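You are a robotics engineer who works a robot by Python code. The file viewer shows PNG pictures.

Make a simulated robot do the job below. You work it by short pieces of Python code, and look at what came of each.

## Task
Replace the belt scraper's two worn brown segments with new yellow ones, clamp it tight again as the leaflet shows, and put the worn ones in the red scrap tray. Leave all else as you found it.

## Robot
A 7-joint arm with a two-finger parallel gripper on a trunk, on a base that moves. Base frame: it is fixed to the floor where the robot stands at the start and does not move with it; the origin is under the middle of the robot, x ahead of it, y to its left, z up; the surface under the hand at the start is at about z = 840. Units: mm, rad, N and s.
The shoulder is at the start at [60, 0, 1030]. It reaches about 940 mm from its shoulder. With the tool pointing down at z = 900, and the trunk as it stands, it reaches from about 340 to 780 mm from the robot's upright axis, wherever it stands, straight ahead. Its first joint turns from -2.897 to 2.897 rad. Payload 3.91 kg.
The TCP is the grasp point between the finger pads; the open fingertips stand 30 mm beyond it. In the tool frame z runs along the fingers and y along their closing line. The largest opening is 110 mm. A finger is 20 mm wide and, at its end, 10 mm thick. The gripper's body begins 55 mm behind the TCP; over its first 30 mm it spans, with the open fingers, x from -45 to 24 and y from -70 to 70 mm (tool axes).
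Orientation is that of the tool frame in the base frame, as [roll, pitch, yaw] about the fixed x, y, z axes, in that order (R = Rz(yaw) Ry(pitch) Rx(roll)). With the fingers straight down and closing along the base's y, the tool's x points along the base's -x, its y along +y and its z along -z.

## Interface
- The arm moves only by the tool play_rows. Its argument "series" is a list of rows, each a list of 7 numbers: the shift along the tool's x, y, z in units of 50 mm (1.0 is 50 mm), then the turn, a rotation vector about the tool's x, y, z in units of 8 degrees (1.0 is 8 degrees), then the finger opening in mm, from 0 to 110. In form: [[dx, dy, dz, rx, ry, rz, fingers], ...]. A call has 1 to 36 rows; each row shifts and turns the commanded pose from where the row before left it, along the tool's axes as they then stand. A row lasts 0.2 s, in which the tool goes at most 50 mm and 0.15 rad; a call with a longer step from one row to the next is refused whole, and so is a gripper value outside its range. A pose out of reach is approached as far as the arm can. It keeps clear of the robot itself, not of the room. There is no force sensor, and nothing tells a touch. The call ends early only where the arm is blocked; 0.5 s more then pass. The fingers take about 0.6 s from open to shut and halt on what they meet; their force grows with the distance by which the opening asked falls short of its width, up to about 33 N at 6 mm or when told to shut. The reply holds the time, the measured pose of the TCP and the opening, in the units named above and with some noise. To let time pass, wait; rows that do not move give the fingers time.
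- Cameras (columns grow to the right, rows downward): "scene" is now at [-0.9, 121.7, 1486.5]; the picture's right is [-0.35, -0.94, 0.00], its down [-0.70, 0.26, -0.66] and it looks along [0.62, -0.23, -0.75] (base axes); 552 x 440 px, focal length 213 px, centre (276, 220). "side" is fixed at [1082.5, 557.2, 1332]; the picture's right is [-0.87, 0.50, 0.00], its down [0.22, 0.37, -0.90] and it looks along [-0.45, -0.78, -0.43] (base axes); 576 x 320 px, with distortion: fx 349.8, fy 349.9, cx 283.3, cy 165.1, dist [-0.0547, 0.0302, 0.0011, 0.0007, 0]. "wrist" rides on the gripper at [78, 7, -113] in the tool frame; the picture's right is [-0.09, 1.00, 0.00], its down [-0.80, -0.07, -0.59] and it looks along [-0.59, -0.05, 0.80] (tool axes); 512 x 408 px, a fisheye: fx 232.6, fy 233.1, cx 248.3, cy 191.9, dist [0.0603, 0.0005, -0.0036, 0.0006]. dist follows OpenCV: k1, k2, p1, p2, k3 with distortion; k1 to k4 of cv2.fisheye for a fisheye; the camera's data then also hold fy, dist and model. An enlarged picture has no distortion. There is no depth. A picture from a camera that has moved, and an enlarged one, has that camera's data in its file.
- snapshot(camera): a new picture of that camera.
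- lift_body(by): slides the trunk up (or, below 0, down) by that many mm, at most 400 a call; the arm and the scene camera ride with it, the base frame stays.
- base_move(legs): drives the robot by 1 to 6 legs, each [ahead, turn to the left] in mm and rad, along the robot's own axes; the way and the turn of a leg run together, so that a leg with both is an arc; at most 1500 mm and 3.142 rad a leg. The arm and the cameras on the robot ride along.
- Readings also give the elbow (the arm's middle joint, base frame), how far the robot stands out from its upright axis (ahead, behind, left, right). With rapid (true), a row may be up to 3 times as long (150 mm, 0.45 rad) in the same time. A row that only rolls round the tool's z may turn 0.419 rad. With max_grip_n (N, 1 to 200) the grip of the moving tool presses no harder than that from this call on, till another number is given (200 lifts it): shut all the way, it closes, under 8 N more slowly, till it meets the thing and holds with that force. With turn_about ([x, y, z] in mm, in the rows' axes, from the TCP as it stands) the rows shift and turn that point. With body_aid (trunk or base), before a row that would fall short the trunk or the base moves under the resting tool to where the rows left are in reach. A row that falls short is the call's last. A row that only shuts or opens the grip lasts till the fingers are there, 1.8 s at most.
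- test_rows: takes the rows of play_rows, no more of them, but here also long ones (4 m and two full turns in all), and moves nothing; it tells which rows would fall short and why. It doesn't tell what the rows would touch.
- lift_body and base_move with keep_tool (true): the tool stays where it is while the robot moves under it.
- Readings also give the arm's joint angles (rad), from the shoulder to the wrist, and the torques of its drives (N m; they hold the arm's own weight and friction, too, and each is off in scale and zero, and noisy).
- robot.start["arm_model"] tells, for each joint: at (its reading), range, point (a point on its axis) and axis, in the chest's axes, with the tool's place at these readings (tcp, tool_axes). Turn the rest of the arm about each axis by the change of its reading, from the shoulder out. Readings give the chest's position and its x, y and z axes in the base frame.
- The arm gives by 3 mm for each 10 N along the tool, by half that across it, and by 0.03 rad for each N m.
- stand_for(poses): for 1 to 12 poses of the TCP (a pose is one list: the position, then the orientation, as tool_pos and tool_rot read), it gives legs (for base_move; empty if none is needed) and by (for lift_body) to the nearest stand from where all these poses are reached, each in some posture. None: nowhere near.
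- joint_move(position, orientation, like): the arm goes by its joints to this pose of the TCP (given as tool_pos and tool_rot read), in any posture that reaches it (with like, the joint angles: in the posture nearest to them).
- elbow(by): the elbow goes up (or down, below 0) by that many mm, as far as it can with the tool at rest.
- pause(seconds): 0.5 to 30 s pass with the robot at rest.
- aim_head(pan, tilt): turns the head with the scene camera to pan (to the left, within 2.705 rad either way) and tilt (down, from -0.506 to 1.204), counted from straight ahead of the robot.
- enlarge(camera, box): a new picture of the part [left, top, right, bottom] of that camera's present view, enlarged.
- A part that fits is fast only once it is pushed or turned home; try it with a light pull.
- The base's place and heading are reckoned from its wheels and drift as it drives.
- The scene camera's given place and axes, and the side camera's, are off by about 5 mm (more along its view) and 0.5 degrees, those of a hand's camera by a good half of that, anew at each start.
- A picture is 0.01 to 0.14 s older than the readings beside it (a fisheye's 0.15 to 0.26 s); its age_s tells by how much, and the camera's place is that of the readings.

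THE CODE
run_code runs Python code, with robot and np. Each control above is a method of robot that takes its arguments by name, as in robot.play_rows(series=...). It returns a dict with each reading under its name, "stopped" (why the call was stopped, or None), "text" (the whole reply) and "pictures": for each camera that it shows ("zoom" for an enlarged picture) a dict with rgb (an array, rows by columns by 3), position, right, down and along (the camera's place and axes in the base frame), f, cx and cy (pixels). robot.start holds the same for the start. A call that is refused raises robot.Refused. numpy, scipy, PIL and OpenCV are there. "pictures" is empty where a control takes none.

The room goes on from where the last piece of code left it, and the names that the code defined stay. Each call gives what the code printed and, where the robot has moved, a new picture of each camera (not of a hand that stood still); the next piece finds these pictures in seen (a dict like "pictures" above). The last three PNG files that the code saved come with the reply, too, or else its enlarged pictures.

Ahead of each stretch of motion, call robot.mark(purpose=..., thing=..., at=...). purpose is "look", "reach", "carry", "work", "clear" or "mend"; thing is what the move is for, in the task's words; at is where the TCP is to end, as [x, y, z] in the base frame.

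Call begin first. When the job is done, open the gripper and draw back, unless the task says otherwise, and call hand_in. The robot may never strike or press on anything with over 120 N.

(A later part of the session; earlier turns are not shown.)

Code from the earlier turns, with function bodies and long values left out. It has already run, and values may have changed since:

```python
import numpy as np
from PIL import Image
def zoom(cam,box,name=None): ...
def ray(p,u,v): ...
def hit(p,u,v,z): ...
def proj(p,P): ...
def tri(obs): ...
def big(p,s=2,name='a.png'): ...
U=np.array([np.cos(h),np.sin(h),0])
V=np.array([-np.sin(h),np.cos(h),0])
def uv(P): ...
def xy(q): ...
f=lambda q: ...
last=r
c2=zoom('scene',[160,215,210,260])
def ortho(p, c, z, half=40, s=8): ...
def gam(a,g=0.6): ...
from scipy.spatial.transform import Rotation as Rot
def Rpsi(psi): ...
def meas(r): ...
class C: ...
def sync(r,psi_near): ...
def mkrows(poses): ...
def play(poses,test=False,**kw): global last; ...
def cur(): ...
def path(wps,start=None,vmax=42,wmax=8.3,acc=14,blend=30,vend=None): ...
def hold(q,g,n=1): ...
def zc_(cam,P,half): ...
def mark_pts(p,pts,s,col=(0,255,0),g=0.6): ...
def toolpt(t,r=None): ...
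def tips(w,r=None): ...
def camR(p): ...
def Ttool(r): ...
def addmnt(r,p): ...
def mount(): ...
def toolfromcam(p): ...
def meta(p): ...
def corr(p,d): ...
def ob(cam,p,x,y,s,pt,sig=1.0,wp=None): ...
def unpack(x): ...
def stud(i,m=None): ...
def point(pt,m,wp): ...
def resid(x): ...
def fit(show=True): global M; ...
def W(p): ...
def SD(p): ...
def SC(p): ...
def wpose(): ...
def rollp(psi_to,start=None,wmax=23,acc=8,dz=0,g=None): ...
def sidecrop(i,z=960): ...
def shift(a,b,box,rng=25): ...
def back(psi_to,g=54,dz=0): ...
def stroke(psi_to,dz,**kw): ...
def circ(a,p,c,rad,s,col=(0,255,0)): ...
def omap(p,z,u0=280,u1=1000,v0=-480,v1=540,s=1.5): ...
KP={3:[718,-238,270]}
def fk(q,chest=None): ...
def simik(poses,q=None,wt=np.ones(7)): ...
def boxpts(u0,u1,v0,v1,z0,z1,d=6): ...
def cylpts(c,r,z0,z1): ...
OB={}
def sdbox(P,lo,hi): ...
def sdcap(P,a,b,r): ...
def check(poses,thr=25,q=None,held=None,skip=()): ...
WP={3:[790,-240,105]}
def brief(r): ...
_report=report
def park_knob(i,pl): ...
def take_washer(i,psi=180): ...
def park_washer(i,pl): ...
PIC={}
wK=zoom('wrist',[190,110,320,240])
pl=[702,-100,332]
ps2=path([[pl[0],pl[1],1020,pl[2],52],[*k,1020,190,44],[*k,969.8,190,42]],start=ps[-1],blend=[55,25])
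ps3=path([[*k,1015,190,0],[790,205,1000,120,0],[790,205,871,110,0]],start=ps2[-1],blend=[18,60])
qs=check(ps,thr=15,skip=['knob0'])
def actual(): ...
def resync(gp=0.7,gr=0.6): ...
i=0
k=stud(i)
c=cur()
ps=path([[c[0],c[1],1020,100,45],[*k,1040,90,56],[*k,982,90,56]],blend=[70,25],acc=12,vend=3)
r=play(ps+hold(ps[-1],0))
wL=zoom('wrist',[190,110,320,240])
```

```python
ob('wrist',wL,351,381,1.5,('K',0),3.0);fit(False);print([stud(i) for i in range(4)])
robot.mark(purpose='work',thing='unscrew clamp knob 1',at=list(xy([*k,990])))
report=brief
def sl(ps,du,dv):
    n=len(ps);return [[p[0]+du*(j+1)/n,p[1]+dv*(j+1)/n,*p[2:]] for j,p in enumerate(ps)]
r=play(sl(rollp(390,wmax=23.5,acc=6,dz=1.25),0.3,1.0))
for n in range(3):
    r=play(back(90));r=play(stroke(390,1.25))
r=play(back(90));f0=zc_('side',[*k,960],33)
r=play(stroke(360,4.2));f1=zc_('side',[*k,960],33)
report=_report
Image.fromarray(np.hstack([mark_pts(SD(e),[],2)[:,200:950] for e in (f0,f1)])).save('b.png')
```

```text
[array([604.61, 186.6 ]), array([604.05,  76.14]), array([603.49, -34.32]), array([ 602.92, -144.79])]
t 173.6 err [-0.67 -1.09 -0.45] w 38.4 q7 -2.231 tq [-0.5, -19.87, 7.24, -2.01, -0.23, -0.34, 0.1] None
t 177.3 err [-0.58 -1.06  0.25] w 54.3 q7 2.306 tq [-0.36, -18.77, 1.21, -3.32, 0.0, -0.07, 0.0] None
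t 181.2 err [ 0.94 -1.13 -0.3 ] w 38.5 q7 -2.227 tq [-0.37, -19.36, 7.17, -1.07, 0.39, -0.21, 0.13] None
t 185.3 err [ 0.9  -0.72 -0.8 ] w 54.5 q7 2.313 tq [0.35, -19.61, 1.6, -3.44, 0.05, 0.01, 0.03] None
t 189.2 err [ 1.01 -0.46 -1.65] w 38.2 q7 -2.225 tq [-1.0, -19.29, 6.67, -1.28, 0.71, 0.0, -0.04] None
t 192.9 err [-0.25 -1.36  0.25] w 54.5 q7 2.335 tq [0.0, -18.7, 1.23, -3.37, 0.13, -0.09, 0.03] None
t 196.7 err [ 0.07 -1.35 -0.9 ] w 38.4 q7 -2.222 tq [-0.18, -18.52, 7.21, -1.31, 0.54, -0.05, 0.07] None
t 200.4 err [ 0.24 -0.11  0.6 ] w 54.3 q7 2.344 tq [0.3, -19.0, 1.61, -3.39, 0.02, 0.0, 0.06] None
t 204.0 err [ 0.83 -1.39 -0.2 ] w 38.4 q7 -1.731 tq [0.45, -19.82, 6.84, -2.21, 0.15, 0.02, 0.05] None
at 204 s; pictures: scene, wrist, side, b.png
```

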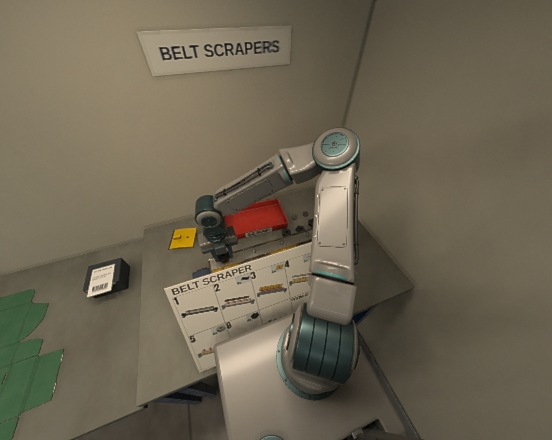

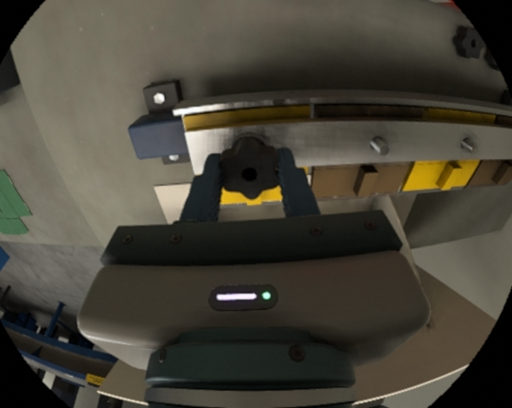

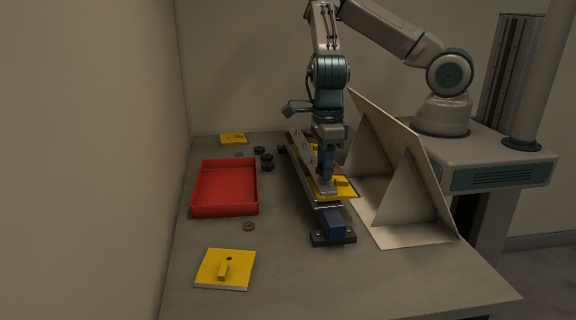

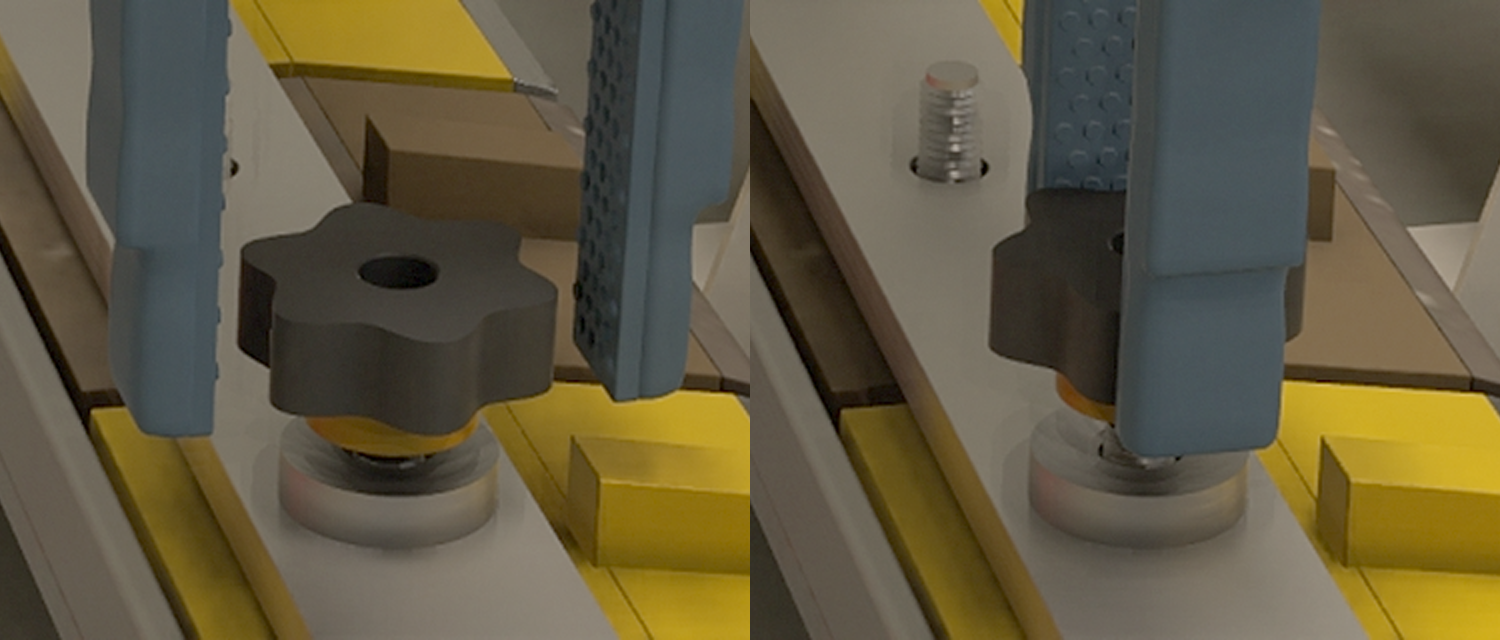

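```python
c=cur();pl=[704,-33,338];OB.pop('knob0',None)
OB['Yn']=np.array([[783+102*a+26*b,305-26*a+101*b,852] for a in np.linspace(0,1,12) for b in np.linspace(0,1,12)])
ps=path([[c[0],c[1],1025,c[3],0],[pl[0],pl[1],1010,c[3]+(pl[2]-c[3])*.85,0],[pl[0],pl[1],874.7,pl[2],0]],blend=[18,50],acc=10,vend=3)
check(ps,thr=45)
resync(0.5,0.5)
PIC['k0']=park_knob(0,pl);KP[0]=[*actual()[0][:2],338];resync(0.5,0.5)
PIC['wt0']=take_washer(0,190);PIC['w0']=park_washer(0,[790,252,110]);WP[0]=[*actual()[0][:2],110]
Image.fromarray(np.hstack([mark_pts(W(PIC['k0']),[[*KP[0][:2],862]],1.2),mark_pts(W(PIC['wt0']),[[*stud(0),955]],1.2),mark_pts(W(PIC['w0']),[[*WP[0][:2],848]],1.2)])).save('a.png')
sM=zoom('side',[275,120,365,215]);big(sM,3,'b.png')
wM=zoom('wrist',[270,0,480,150]);big(wM,2,'c.png')
```

```text
rows 14 close: hand-scraper 13@13, fing-lug0 27@0, fing-bar 27@0, fing-tray 28@13, fing-knob1 28@13, hand-bar 31@12, fing-scraper 36@0
  q end [ 0.93  1.27  1.07  1.89 -1.41  1.02 -1.92] limit margin [1.86 0.79 1.16 0.38 1.45 0.83 0.96] elbow end [ 474.28 -231.1  1258.37]
   resync dp [ 0.56 -1.32  0.55] drot [-0.05 -0.07  0.32]
rows 14 close: fing-knob1 13@13, hand-scraper 13@13
  q end [ 0.93  1.27  1.07  1.89 -1.41  1.02 -1.92] limit margin [1.86 0.79 1.16 0.38 1.45 0.83 0.96] elbow end [ 474.28 -231.09 1258.39]
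t 207.1 meas [705.21 -32.24 874.6 ] psi 338.23 err [ 1.21  0.76 -0.1 ] tilt [-0.02  0.11] w 38.4 stop None
   q [0.93, 1.281, 1.075, 1.887, -1.415, 1.021, -1.925] tq [0.24, -24.42, 7.37, -1.43, 0.1, -0.07, 0.0] elbow [ 475.29 -232.18 1255.6 ] chest z 1165.5
t 207.6 meas [702.95 -33.62 874.1 ] psi 338.23 err [-1.05 -0.62 -0.6 ] tilt [-0.02  0.11] w 52.4 stop None
   q [0.932, 1.281, 1.075, 1.89, -1.417, 1.019, -1.923] tq [0.08, -24.71, 7.3, -1.26, 0.14, 0.0, 0.0] elbow [ 475.29 -232.18 1255.6 ] chest z 1165.5
   resync dp [-0.96 -0.14 -0.48] drot [ 0.15 -0.06  0.26]
rows 26 close: fing-bar 1@25, fing-knob0 4@0, fing-knob1 8@0, fing-scraper 10@25, hand-scraper 13@0
  q end [ 0.29  0.68  0.79  2.19 -0.87  0.62  0.96] limit margin [1.85 0.79 1.27 0.38 1.46 0.84 1.02] elbow end [ 483.88   -5.05 1444.39]
t 213.6 meas [604.93 186.71 970.7 ] psi 189.53 err [0.32 0.11 0.9 ] tilt [-0.02 -0.21] w 28.8 stop None
   q [0.286, 0.672, 0.789, 2.189, -0.859, 0.628, 0.965] tq [0.17, -17.08, 2.77, -2.72, 0.21, 0.06, 0.0] elbow [ 483.88   -2.29 1444.2 ] chest z 1164.4
   campose [603.59 187.64 971.38] psi 189.60 err [-1.02  1.04  1.58] tilt [-0.02 -0.17] cam [ 525.88  181.69 1084.5 ]
rows 17 close: held-bar 4@0, fing-bar 5@0, held-lug0 9@0, held-scraper 13@0, fing-scraper 14@0, fing-lug0 15@0
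  q end [-0.1   1.1   0.42  1.41 -0.56  0.76  1.95] limit margin [2.5  0.96 1.67 0.38 2.01 1.08 1.05] elbow end [ 579.11   91.75 1307.99]
t 217.5 meas [791.39 250.81 870.6 ] psi 110.01 err [ 1.39 -1.19 -0.4 ] tilt [0.02 0.01] w 28.8 stop None
   q [-0.096, 1.094, 0.421, 1.403, -0.553, 0.761, 1.939] tq [0.24, -30.76, 3.26, -3.99, 0.04, -0.07, 0.01] elbow [ 581.27   92.97 1305.4 ] chest z 1164.7
t 218.1 meas [791.54 250.97 870.6 ] psi 110.01 err [ 1.54 -1.03 -0.4 ] tilt [0.02 0.01] w 41.9 stop None
   q [-0.096, 1.096, 0.421, 1.403, -0.553, 0.761, 1.939] tq [-0.05, -29.68, 3.1, -3.84, 0.09, -0.04, 0.03] elbow [ 581.27   92.97 1305.4 ] chest z 1164.7
at 218 s; pictures: scene, wrist, side, a.png, b.png, c.png
```

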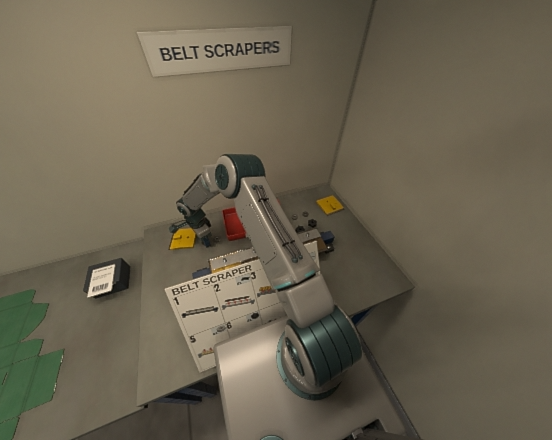

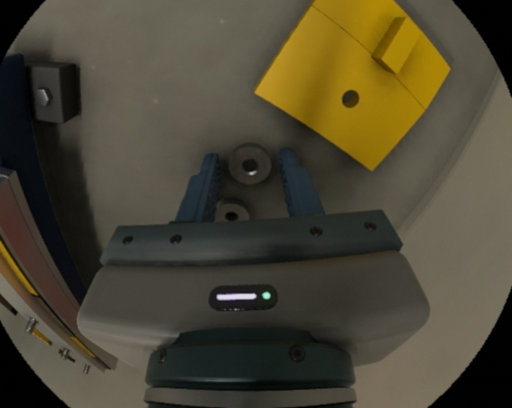

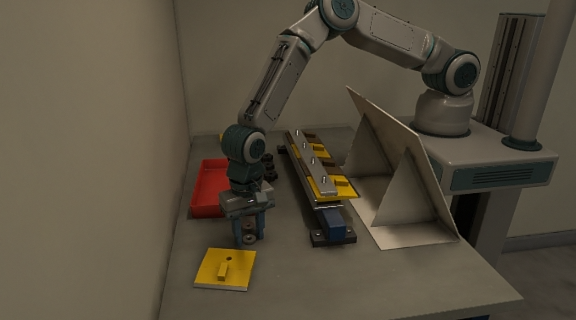

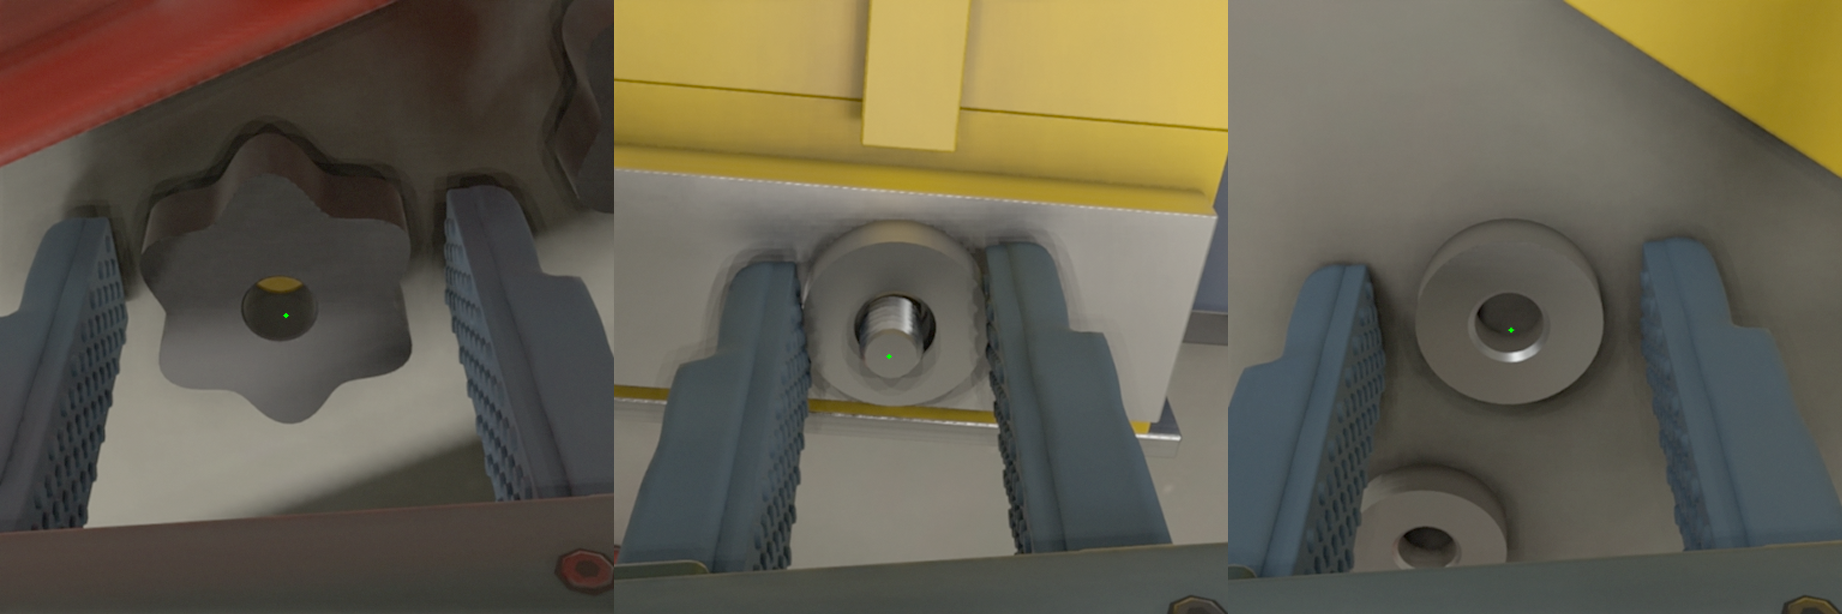

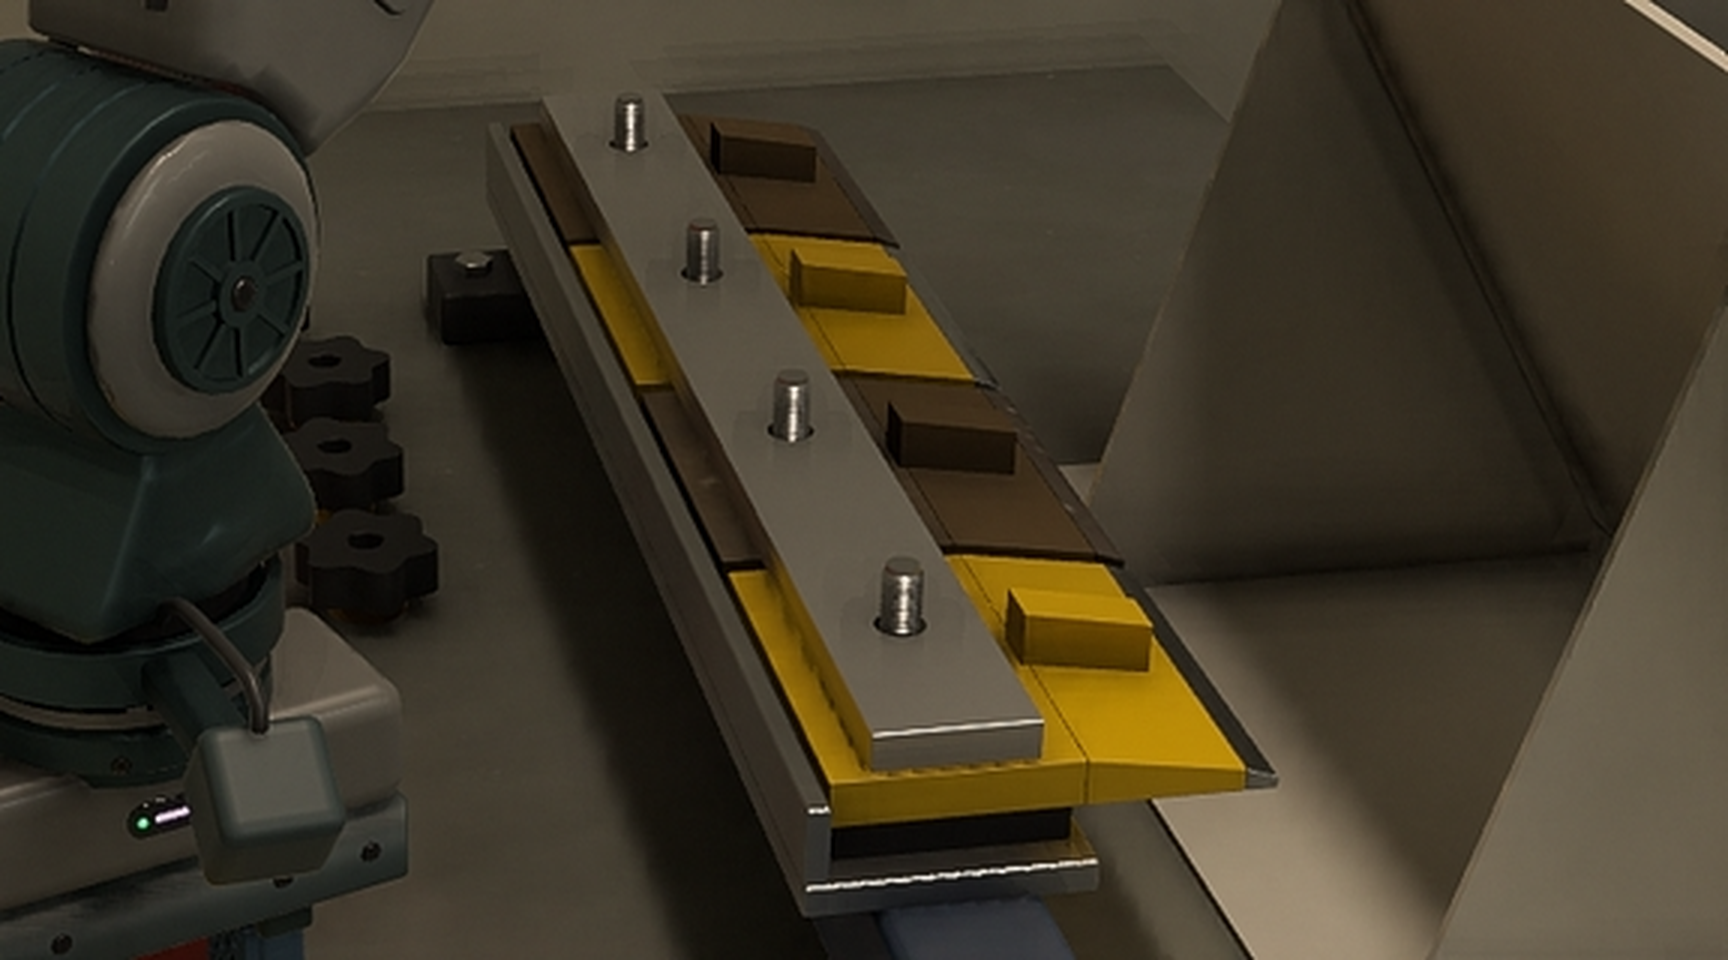

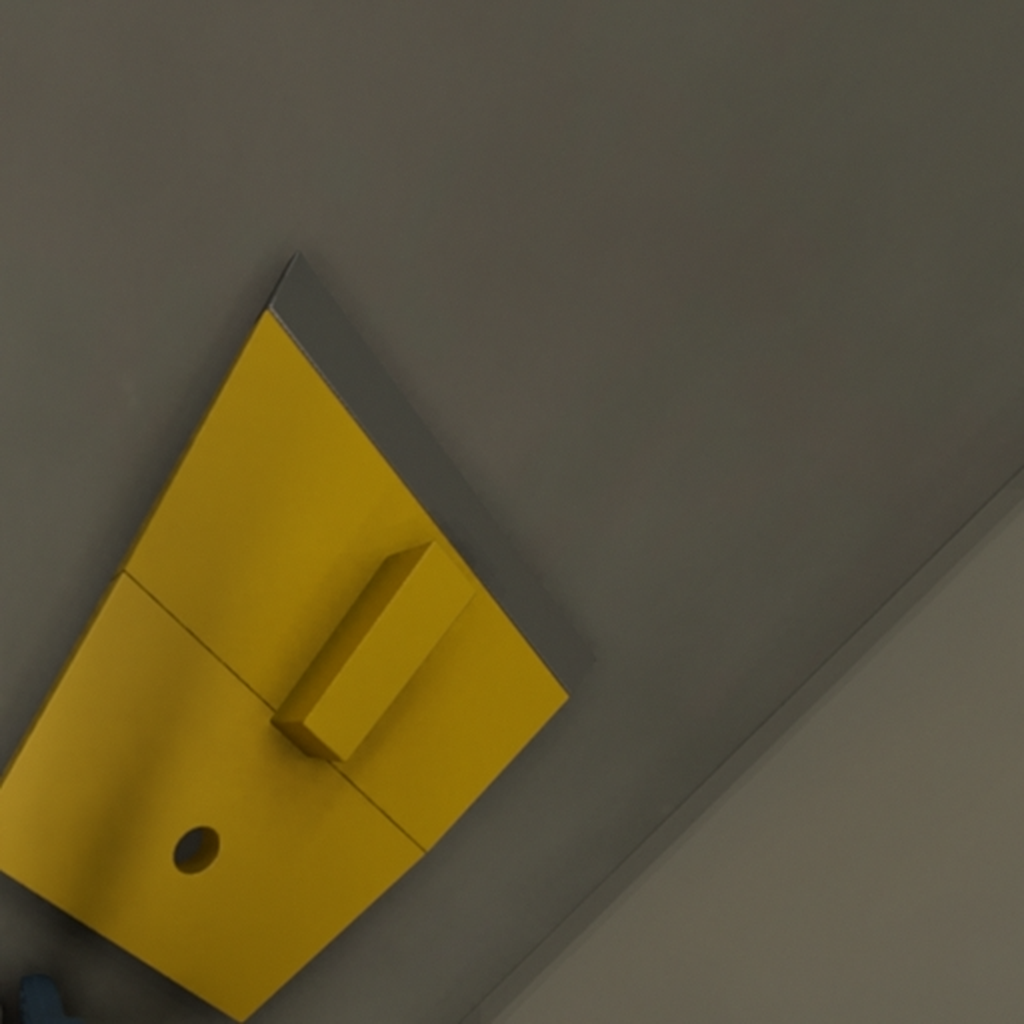

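```python
ob('wrist',PIC['wt1'],896-614,346,1.2,('S',1,-21.5),3.0);ob('wrist',PIC['wt0'],895-614,331,1.2,('S',0,-21.5),3.0)
fit(False);print([stud(i) for i in range(4)],M['kz'],M['wrist'])
def hitv(p,x,y,v):
    d=ray(p,x,y);o=p['position'];return uv(o+d*(v-o@V)/(d@V))
def hitu(p,x,y,u):
    d=ray(p,x,y);o=p['position'];return uv(o+d*(u-o@U)/(d@U))
P_=SD(sM)
for i,(a,b) in enumerate([((902,566),(900,624)),((792,376),(791,430)),((702,224),(701,274)),((628,97),(628,143))]):
    print('stud',i,hitv(P_,a[0]/3,a[1]/3,stud(i)[1]),hitv(P_,b[0]/3,b[1]/3,stud(i)[1]))
for a in [(873,737),(1043,722),(542,99),(665,93)]: print('bar top',uv(hit(P_,a[0]/3,a[1]/3,939)))
ve=uv(hit(P_,873/3,737/3,939))[1]
for a in [(873,769),(1043,756),(833,785),(833,826),(1087,763),(1087,804),(1246,770),(1246,789),(1277,777),(831,857),(1071,838)]: print(a,hitv(P_,a[0]/3,a[1]/3,ve))
for a in [(808,808),(829,808),(807,888),(1098,861)]: print('plate',a,hitv(P_,a[0]/3,a[1]/3,ve+8))
for a in [(1022,621),(1151,623),(1020,666),(1149,670)]: print('lug',a,hitv(P_,a[0]/3,a[1]/3,stud(0)[1]+7))
Q_=W(wM)
for n,a,z in [('hole',(197,850),852),('backR',(243,1021),852),('midL',(125,572),852),('midR',(427,852),852),('tipL',(297,254),843),('tipR',(596,659),843),('lug1',(304,726),864),('lug2',(344,762),864),('lug3',(434,542),860),('lug4',(477,590),860)]:
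    print(n,uv(hit(Q_,a[0]/2,a[1]/2,z)))
for n,a,b in [('hole',(197,850),(305,218)),('midL',(125,572),(216,317)),('midR',(427,852),(260,135)),('lug1',(304,726),(236,218)),('lug2',(344,762),(232,192)),('lug3',(434,542),(162,228))]:
    X,r_=tri([(Q_,a[0]/2,a[1]/2),(SC(c2),*b)]);print(n,uv(X),r_)
```

```text
[array([604.79, 186.89]), array([604.19,  76.32]), array([603.59, -34.26]), array([ 602.99, -144.83])] 968.715609779934 [-0.65 -1.6  -8.03 -0.22 -0.15 -0.  ]
stud 0 [604.85 186.89 954.11] [604.49 186.89 938.46]
stud 1 [604.26  76.32 954.55] [603.9   76.32 938.69]
stud 2 [603.94 -34.26 954.4 ] [603.79 -34.26 938.53]
stud 3 [ 603.51 -144.83  954.74] [ 603.21 -144.83  939.01]
bar top [625.29 239.06 939.  ]
bar top [585.37 238.72 939.  ]
bar top [ 623.15 -190.61  939.  ]
bar top [ 581.34 -189.89  939.  ]
(873, 769) [624.86 239.06 930.62]
(1043, 756) [584.84 239.06 930.22]
(833, 785) [634.04 239.06 927.3 ]
(833, 826) [633.55 239.06 916.42]
(1087, 763) [574.16 239.06 927.36]
(1087, 804) [573.3  239.06 916.36]
(1246, 770) [535.43 239.06 921.8 ]
(1246, 789) [534.92 239.06 916.65]
(1277, 777) [527.63 239.06 919.17]
(831, 857) [633.64 239.06 908.16]
(1071, 838) [576.46 239.06 907.52]
plate (808, 808) [641.86 247.06 926.79]
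plate (829, 808) [636.99 247.06 926.31]
plate (807, 888) [641.2  247.06 905.62]
plate (1098, 861) [572.48 247.06 905.82]
lug (1022, 621) [576.48 193.89 940.55]
lug (1151, 623) [544.04 193.89 937.2 ]
lug (1020, 666) [576.12 193.89 928.27]
lug (1149, 670) [543.43 193.89 924.25]
hole [837.22 317.33 852.  ]
backR [878.74 275.78 852.  ]
midL [796.11 359.13 852.  ]
midR [894.35 332.11 852.  ]
tipL [808.06 402.15 843.  ]
tipR [906.33 375.31 843.  ]
lug1 [839.53 345.5  864.  ]
lug2 [851.91 342.27 864.  ]
lug3 [846.23 375.22 860.  ]
lug4 [859.04 372.17 860.  ]
hole [834.69 318.68 854.91] [1.39 1.39]
midL [796.73 361.3  848.42] [1.43 1.43]
midR [881.21 332.11 865.54] [0.55 0.55]
lug1 [843.13 347.31 856.74] [1.11 1.11]
lug2 [842.7  342.74 875.83] [1.91 1.91]
lug3 [851.5  379.5  852.23] [1.59 1.59]
at 218 s; pictures: none, as the robot has not moved
```

```python
OB['scraper']=np.vstack([boxpts(528,642,-204,246,895,929,8),boxpts(583,625,-262,302,860,898,8),boxpts(553,655,-247,-207,840,862,8),boxpts(553,655,249,289,840,862,8)])
for i in range(4):
    OB['lug%d'%i]=boxpts(543,577,stud(i)[1]-7,stud(i)[1]+7,929,942,5);OB['stud%d'%i]=cylpts(stud(i),5,940,955)
resync(0.7,0.6)
bc=(stud(1)+stud(2))/2;bpsi=90+M['ka'];c=cur()
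robot.mark(purpose='reach',thing='clamp bar, at its middle',at=list(xy([*bc,960.5])))
ps=path([[c[0],c[1],1010,105,44],[*bc,1025,bpsi,56],[*bc,985,bpsi,54]],blend=[70,22],acc=12,vend=4)
check(ps,thr=20);r=play(ps);wpose()
wN=zoom('wrist',[170,30,340,220]);a=mark_pts(W(wN),[[*stud(1),955],[*stud(2),955]]+[[bc[0]+s*20,bc[1]+t,939] for s in(-1,1) for t in (-40,0,40,80)],2);Image.fromarray(a).save('a.png')
```

```text
resync dp [ 1.47 -1.3  -0.55] drot [-0.01  0.03  0.01]
rows 15 close: fing-wash0 5@0, fing-bar 17@14
  q end [ 0.41  0.47  0.41  2.27 -0.41  0.46  1.9 ] limit margin [2.41 0.97 2.08 0.29 2.31 1.11 1.01] elbow end [ 421.22  -24.75 1487.5 ]
t 221.5 meas [602.62  21.95 985.4 ] psi 89.50 err [-1.28  0.92  0.4 ] tilt [-0.15 -0.06] w 53.7 stop None
   q [0.424, 0.471, 0.424, 2.274, -0.428, 0.473, 1.922] tq [-0.45, -18.5, 1.3, -3.01, 0.04, -0.01, 0.11] elbow [ 418.81  -27.28 1485.9 ] chest z 1164.3
   campose [602.79  22.01 985.11] psi 89.43 err [-1.11  0.98  0.11] tilt [-0.07 -0.17] cam [ 610.48   99.95 1097.9 ]
at 221 s; pictures: scene, wrist, side, a.png
```

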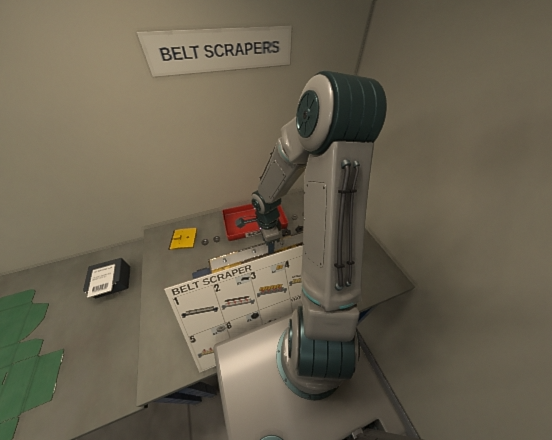

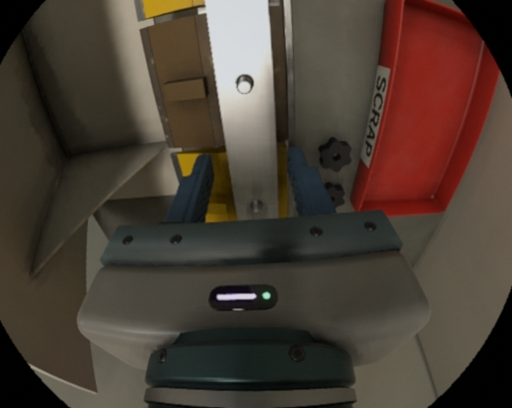

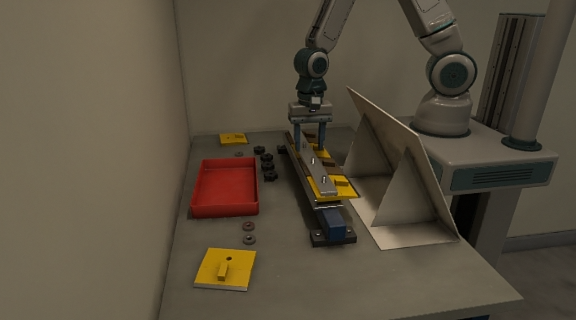

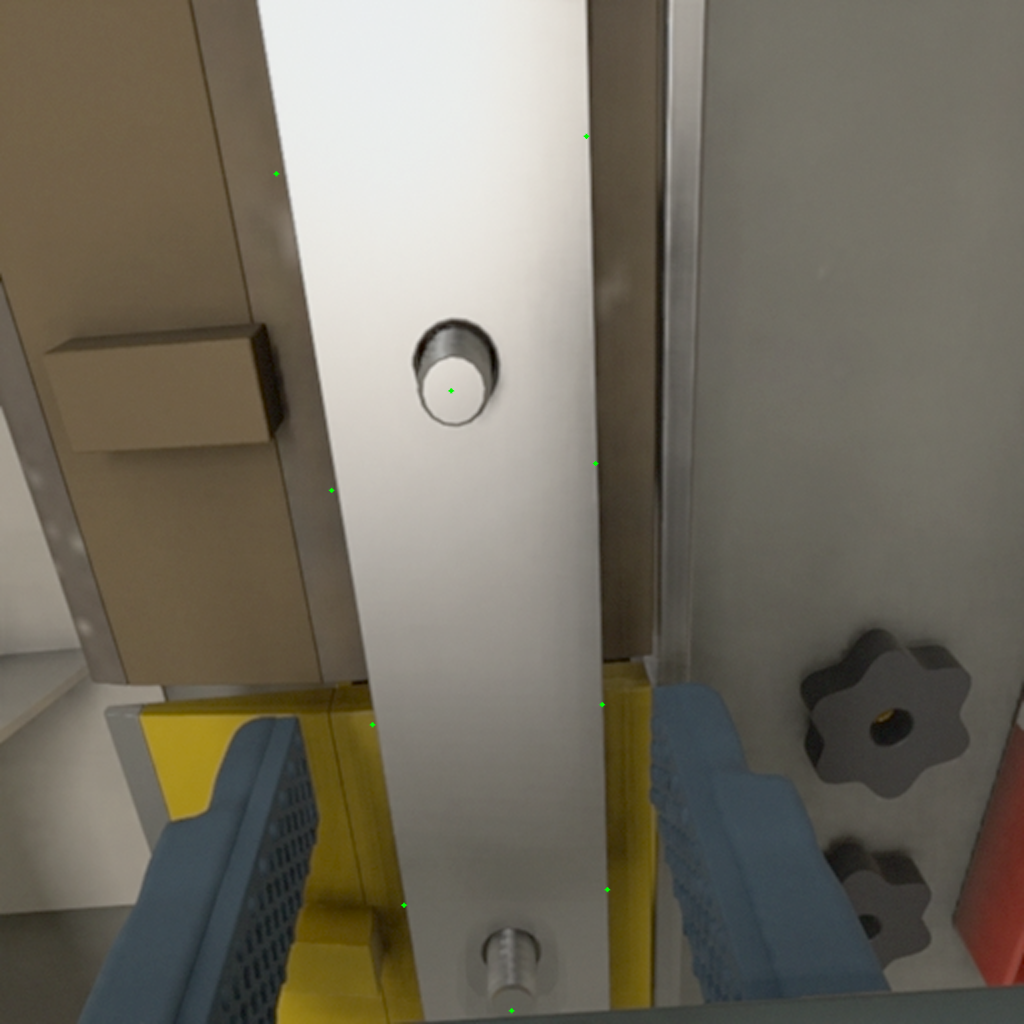

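```python
ob('wrist',wN,454,390,2,('S',1,-13.9),1.8)
resync(0.7,0.6)
ps=path([[bc[0]+0.3,bc[1],960.3,bpsi,52]],vmax=14,acc=8,vend=3)
r=play(ps+hold(ps[-1],0));wpose();barA=actual()
wO=zoom('wrist',[170,30,340,220]);sO=zoom('side',[275,115,365,215])
assert 35<r['gripper_width']<41
robot.mark(purpose='carry',thing='clamp bar, off the studs and onto the table',at=list(xy([716,232,871])))
c=cur();r=play(path([[c[0],c[1],1002,c[3],0]],vmax=10,acc=4,vend=4));wpose()
wP=zoom('wrist',[170,30,340,220]);sP=zoom('side',[275,100,365,200])
Image.fromarray(np.hstack([mark_pts(W(w_),[],1.5) for w_ in (wO,wP)])).save('a.png');Image.fromarray(mark_pts(SD(sP),[],2.5,g=.75)).save('b.png')
```

```text
resync dp [-1.19  0.95  0.26] drot [-0.06  0.14 -0.23]
t 223.5 meas [603.84  21.23 960.3 ] psi 89.50 err [-0.35  0.2   0.  ] tilt [-0.02  0.17] w 39.5 stop None
   q [0.377, 0.531, 0.363, 2.274, -0.469, 0.405, 1.955] tq [0.33, -18.54, 1.64, -2.99, 0.3, -0.12, -0.08] elbow [ 437.88  -26.87 1470.4 ] chest z 1164.3
   campose [603.36  22.04 959.85] psi 89.42 err [-0.83  1.01 -0.45] tilt [0.04 0.18] cam [ 610.82   99.33 1073.1 ]
t 225.2 meas [ 605.31   21.03 1000.7 ] psi 89.50 err [ 1.12  0.   -1.3 ] tilt [-0.02  0.17] w 39.5 stop None
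   q [0.447, 0.431, 0.445, 2.265, -0.374, 0.513, 1.868] tq [0.02, -18.46, 1.33, -3.93, 0.17, -0.01, -0.01] elbow [ 408.84  -23.75 1496.  ] chest z 1164.3
   campose [ 603.75   21.15 1001.57] psi 89.50 err [-0.44  0.12 -0.43] tilt [0.02 0.09] cam [ 611.07   98.67 1114.7 ]
at 225 s; pictures: scene, wrist, side, a.png, b.png
```

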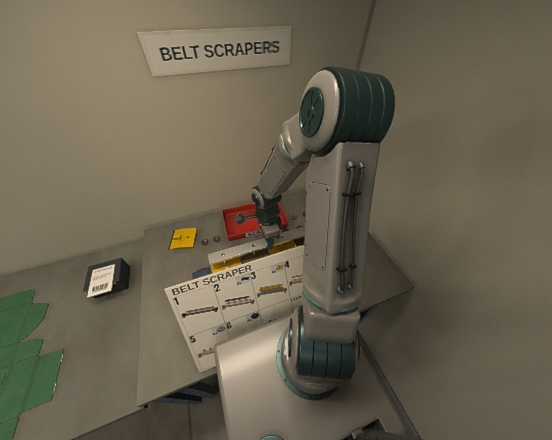

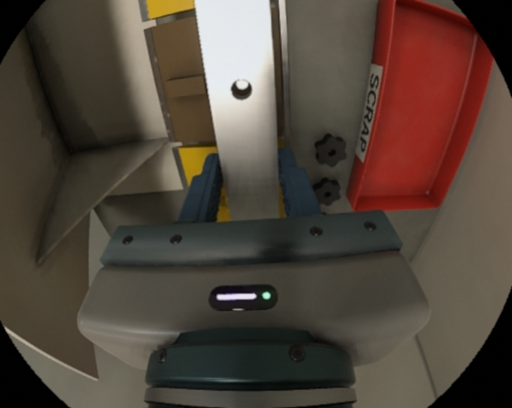

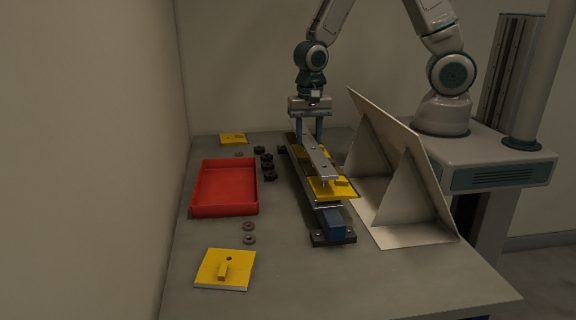

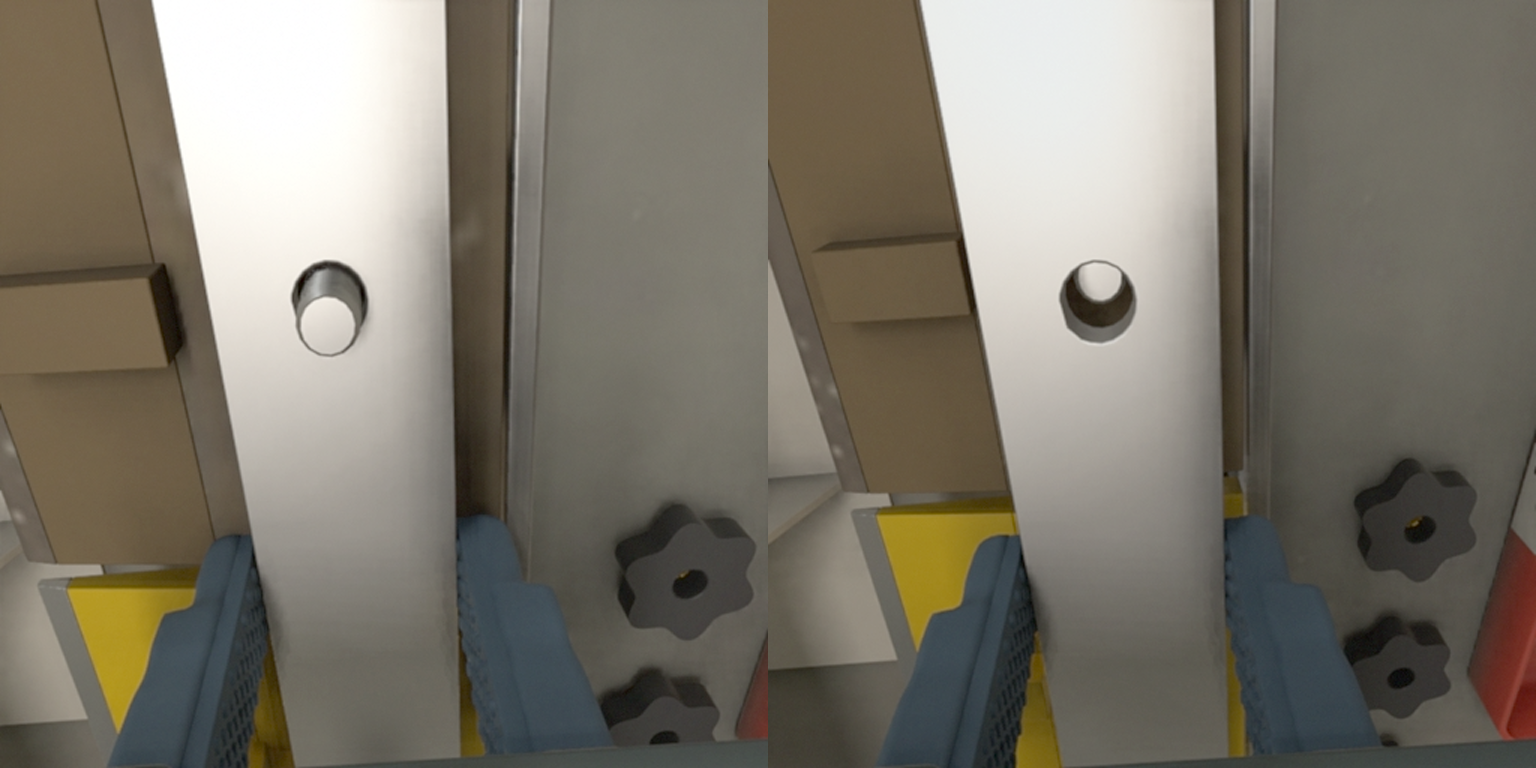

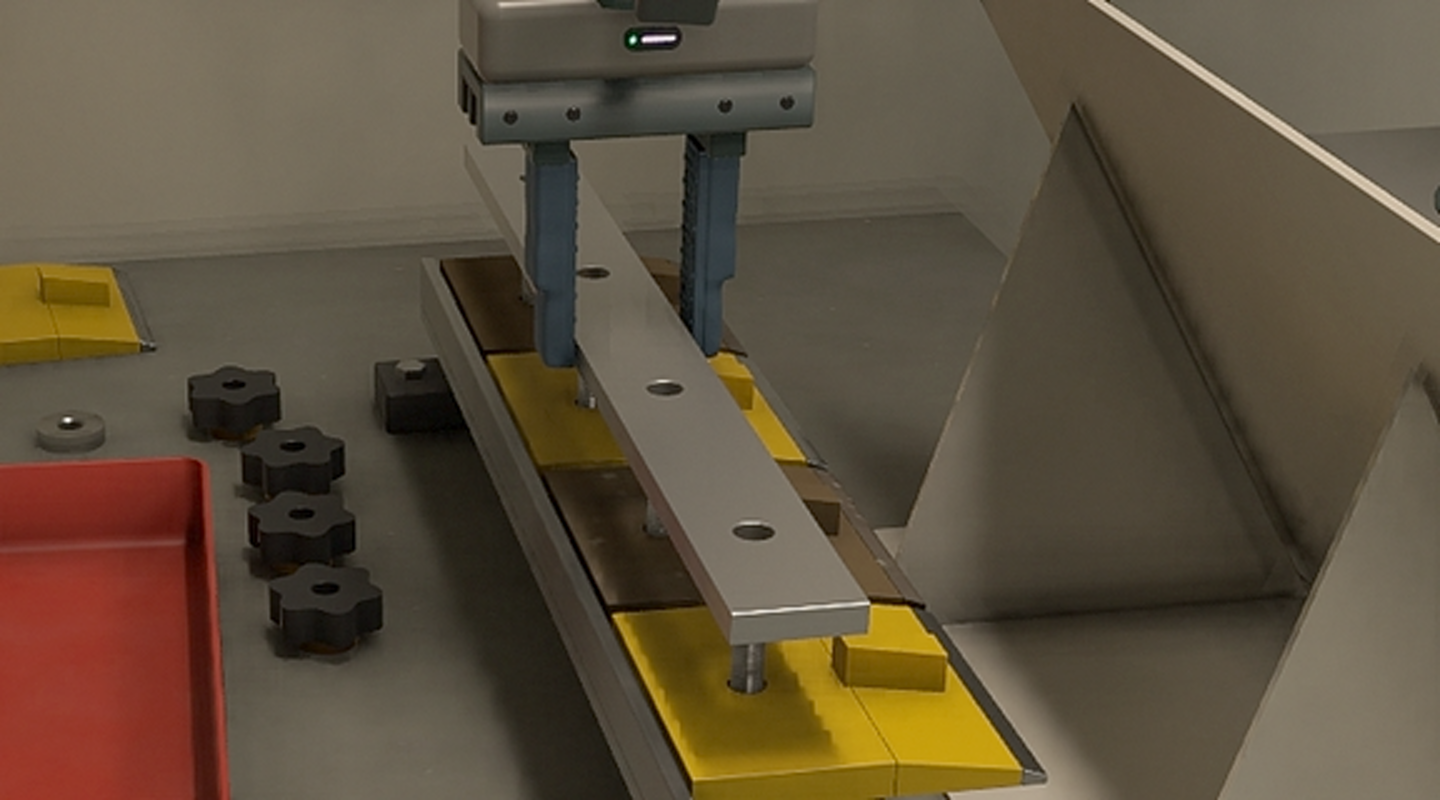

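```python
OB.pop('bar');c=cur();BP=[715,235]
heldbar=([-216,-20,21],[216,20,31],40)
ps=path([[*BP,1000,bpsi,0],[*BP,871,bpsi,0]],blend=45,acc=8,vmax=36,vend=2.5)
check(ps,thr=25,held=heldbar);r=play(ps)
wQ=zoom('wrist',[170,30,340,220])
robot.mark(purpose='clear',thing='clamp bar',at=list(xy([*BP,871])))
r=play(hold(cur(),52));barP=actual();print(barP[0]);wQ2=zoom('wrist',[170,30,340,220])
OB['bar']=boxpts(695,735,20,450,840,850)
Image.fromarray(np.hstack([mark_pts(W(w_),[],1.5) for w_ in (wQ,wQ2)])).save('a.png')
sQ=zoom('side',[270,120,365,215]);big(sQ,2.5,'b.png')
```

```text
rows 15 close: hand-scraper 7@13, held-stud0 16@2, held-stud1 16@2, held-stud2 16@2, held-stud3 16@2, fing-stud1 16@3, held-tray 18@12
  q end [-0.15  0.94  0.31  1.74 -0.5   0.54  2.34] limit margin [2.43 1.12 2.12 0.3  2.37 1.28 0.66] elbow end [ 552.08  102.87 1358.78]
t 229.1 meas [715.61 235.91 871.7 ] psi 89.50 err [0.61 0.91 0.7 ] tilt [-0.02  0.17] w 39.5 stop None
   q [-0.14, 0.941, 0.321, 1.737, -0.508, 0.548, 2.353] tq [-0.22, -30.44, 2.11, -3.46, 0.07, -0.09, 0.08] elbow [ 553.21   99.77 1358.1 ] chest z 1164.0
t 229.7 meas [715.9 235.7 872.2] psi 89.50 err [0.9 0.7 1.2] tilt [-0.02  0.17] w 51.5 stop None
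   q [-0.14, 0.941, 0.319, 1.735, -0.506, 0.548, 2.351] tq [-0.11, -26.82, 2.29, -3.23, 0.12, 0.01, 0.03] elbow [ 553.21   99.77 1358.1 ] chest z 1164.1
[715.95 235.09 871.6 ]
at 230 s; pictures: scene, wrist, side, a.png, b.png
```

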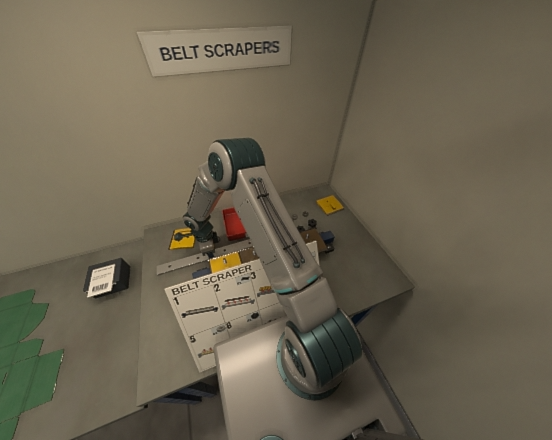

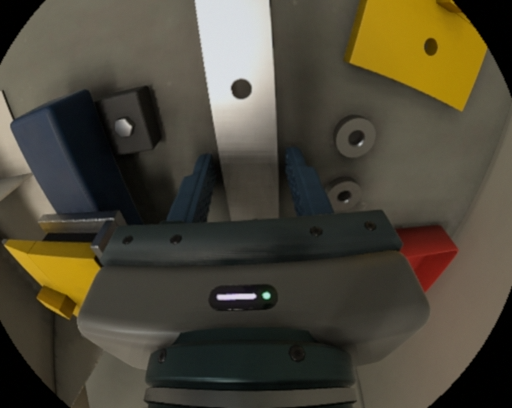

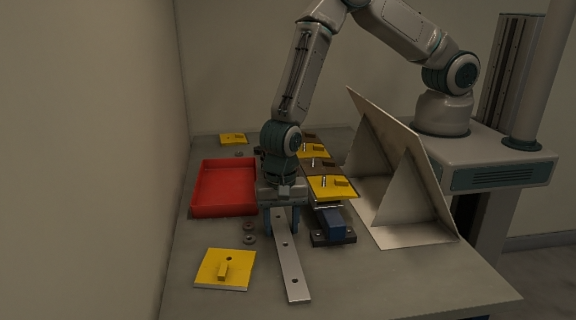

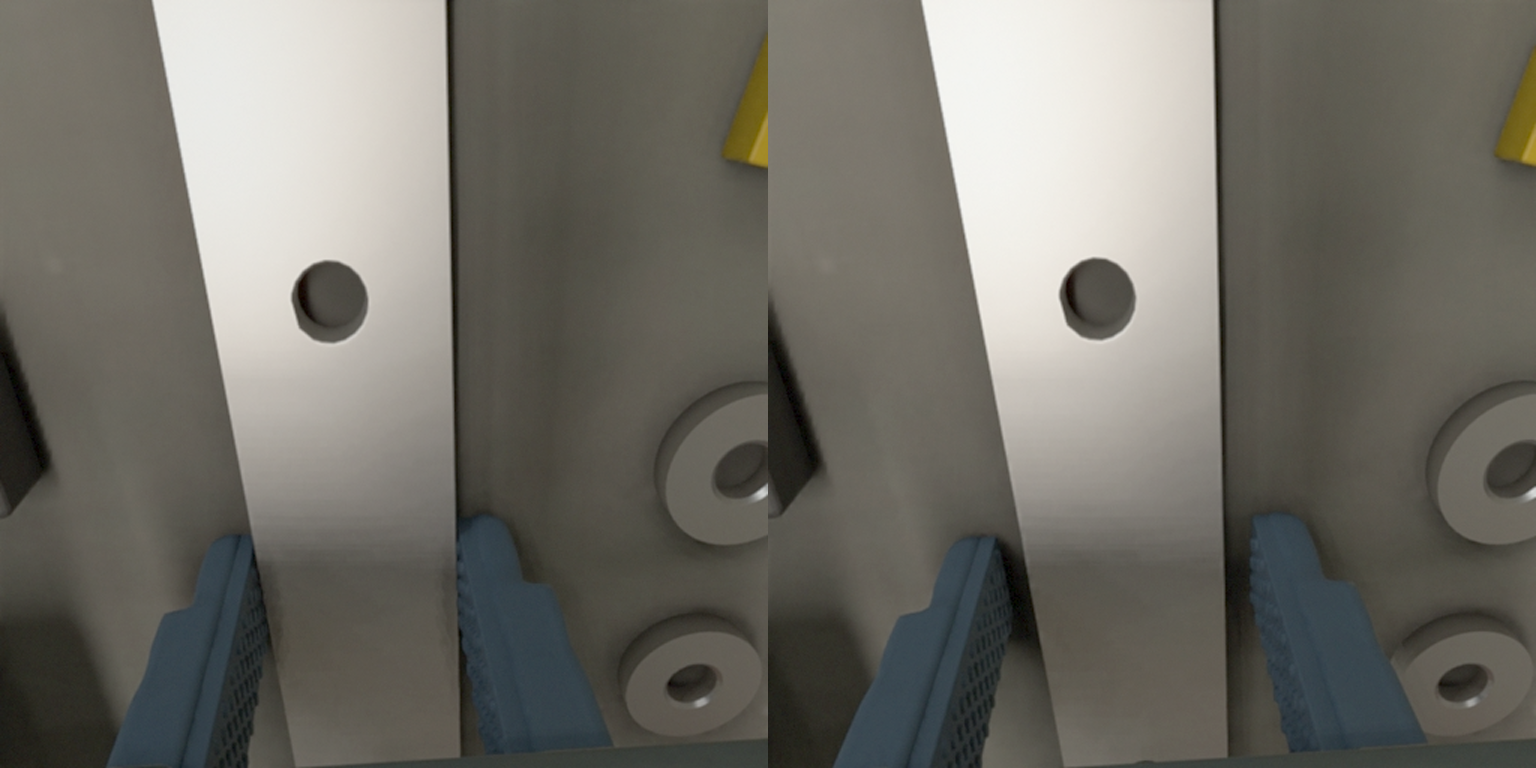

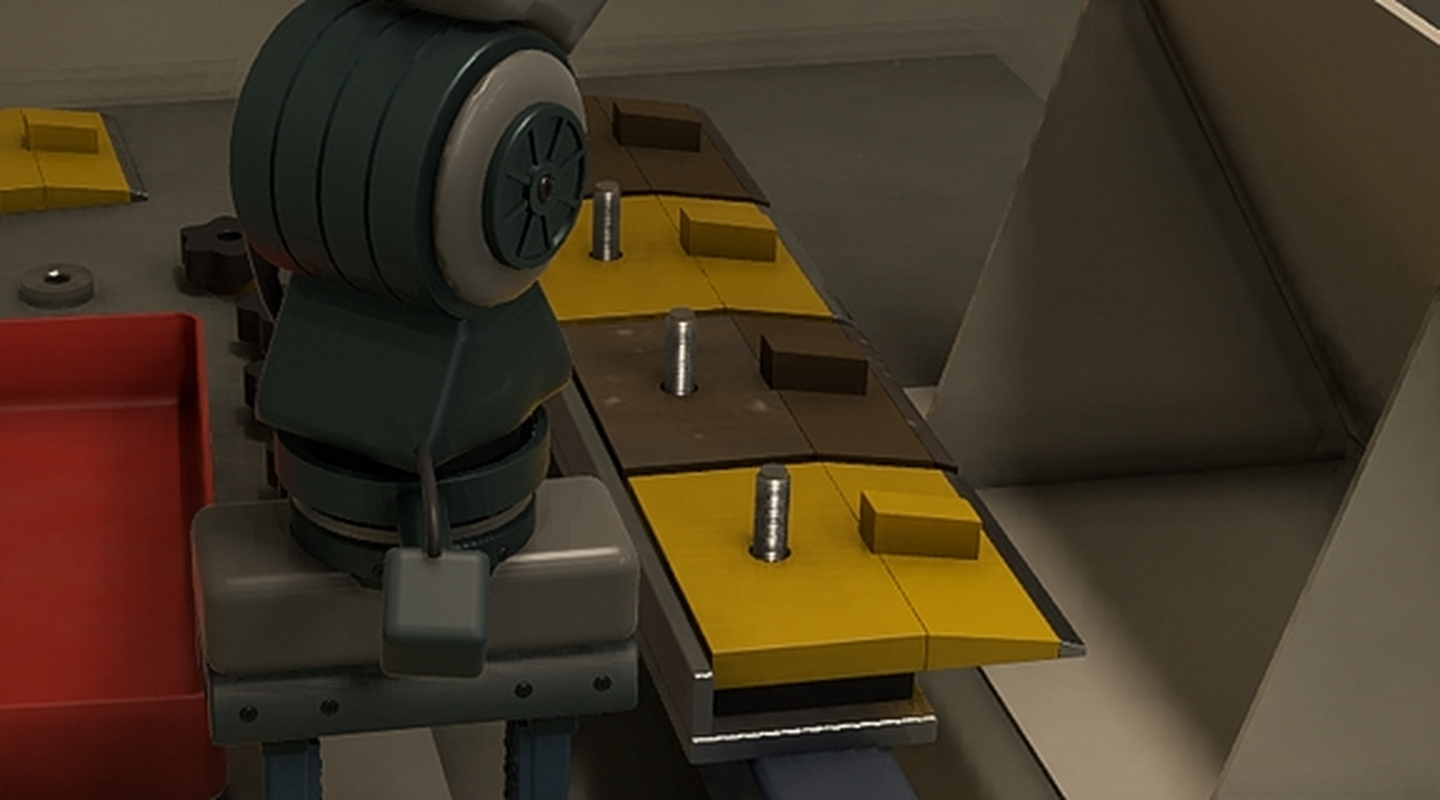

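```python
resync(0.6,0.6)
sR=zoom('side',[205,120,265,154]);cR=zoom('scene',[305,185,355,225]);big(sR,2,'a.png');big(cR,2,'b.png')
def lugp(i,d=39):
    a=np.radians(M['ka']);return stud(i)-d*np.array([np.cos(a),np.sin(a)])
sp=M['ka'];c=cur()
ps=path([[c[0],c[1],1030,c[3],52],[*lugp(3),1030,sp+3,30],[*lugp(3),985,sp,30]],blend=[60,25],acc=12,vend=4)
qs=check(ps,thr=30);play(ps,test=True)
ps2=path([[*lugp(1),1030,sp,30],[*lugp(1),960,sp,30]],start=ps[-1]);check(ps2,q=qs[-1],thr=40)
rows=mkrows([ps[4],ps[10],ps[-1],[*lugp(1),1030,sp,30],[*lugp(1),960,sp,30],[*lugp(1),1030,sp,30],[818,-52,1000,-3,30],[818,-52,875,-3,30]])
print(robot.test_rows(series=rows)['text'])
```

```text
resync dp [0.95 0.11 0.62] drot [ 0.15 -0.08 -0.22]
rows 19 close: fing-bar 5@0, hand-scraper 8@0, fing-lug3 15@18, fing-scraper 23@0, fing-wash0 24@0, fing-stud3 28@18
  q end [ 0.54  0.45  0.03  2.25 -0.03  0.44  2.67] limit margin [2.32 1.13 2.13 0.32 2.36 1.23 0.33] elbow end [ 400.63  -58.33 1489.71]
every row is in reach
rows 10 close: fing-scraper 1@9, fing-lug1 8@8, fing-lug3 14@0, fing-stud3 25@1, fing-stud1 26@9, fing-stud2 31@3, fing-lug2 32@2
  q end [-0.05  0.45  0.05  2.39 -0.08  0.29  3.32] limit margin [ 2.34  1.61  2.49  0.17  2.78  1.53 -0.32] elbow end [ 429.09   55.61 1489.03]
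every row is in reach
at 230 s; pictures: scene, wrist, side, a.png, b.png
```

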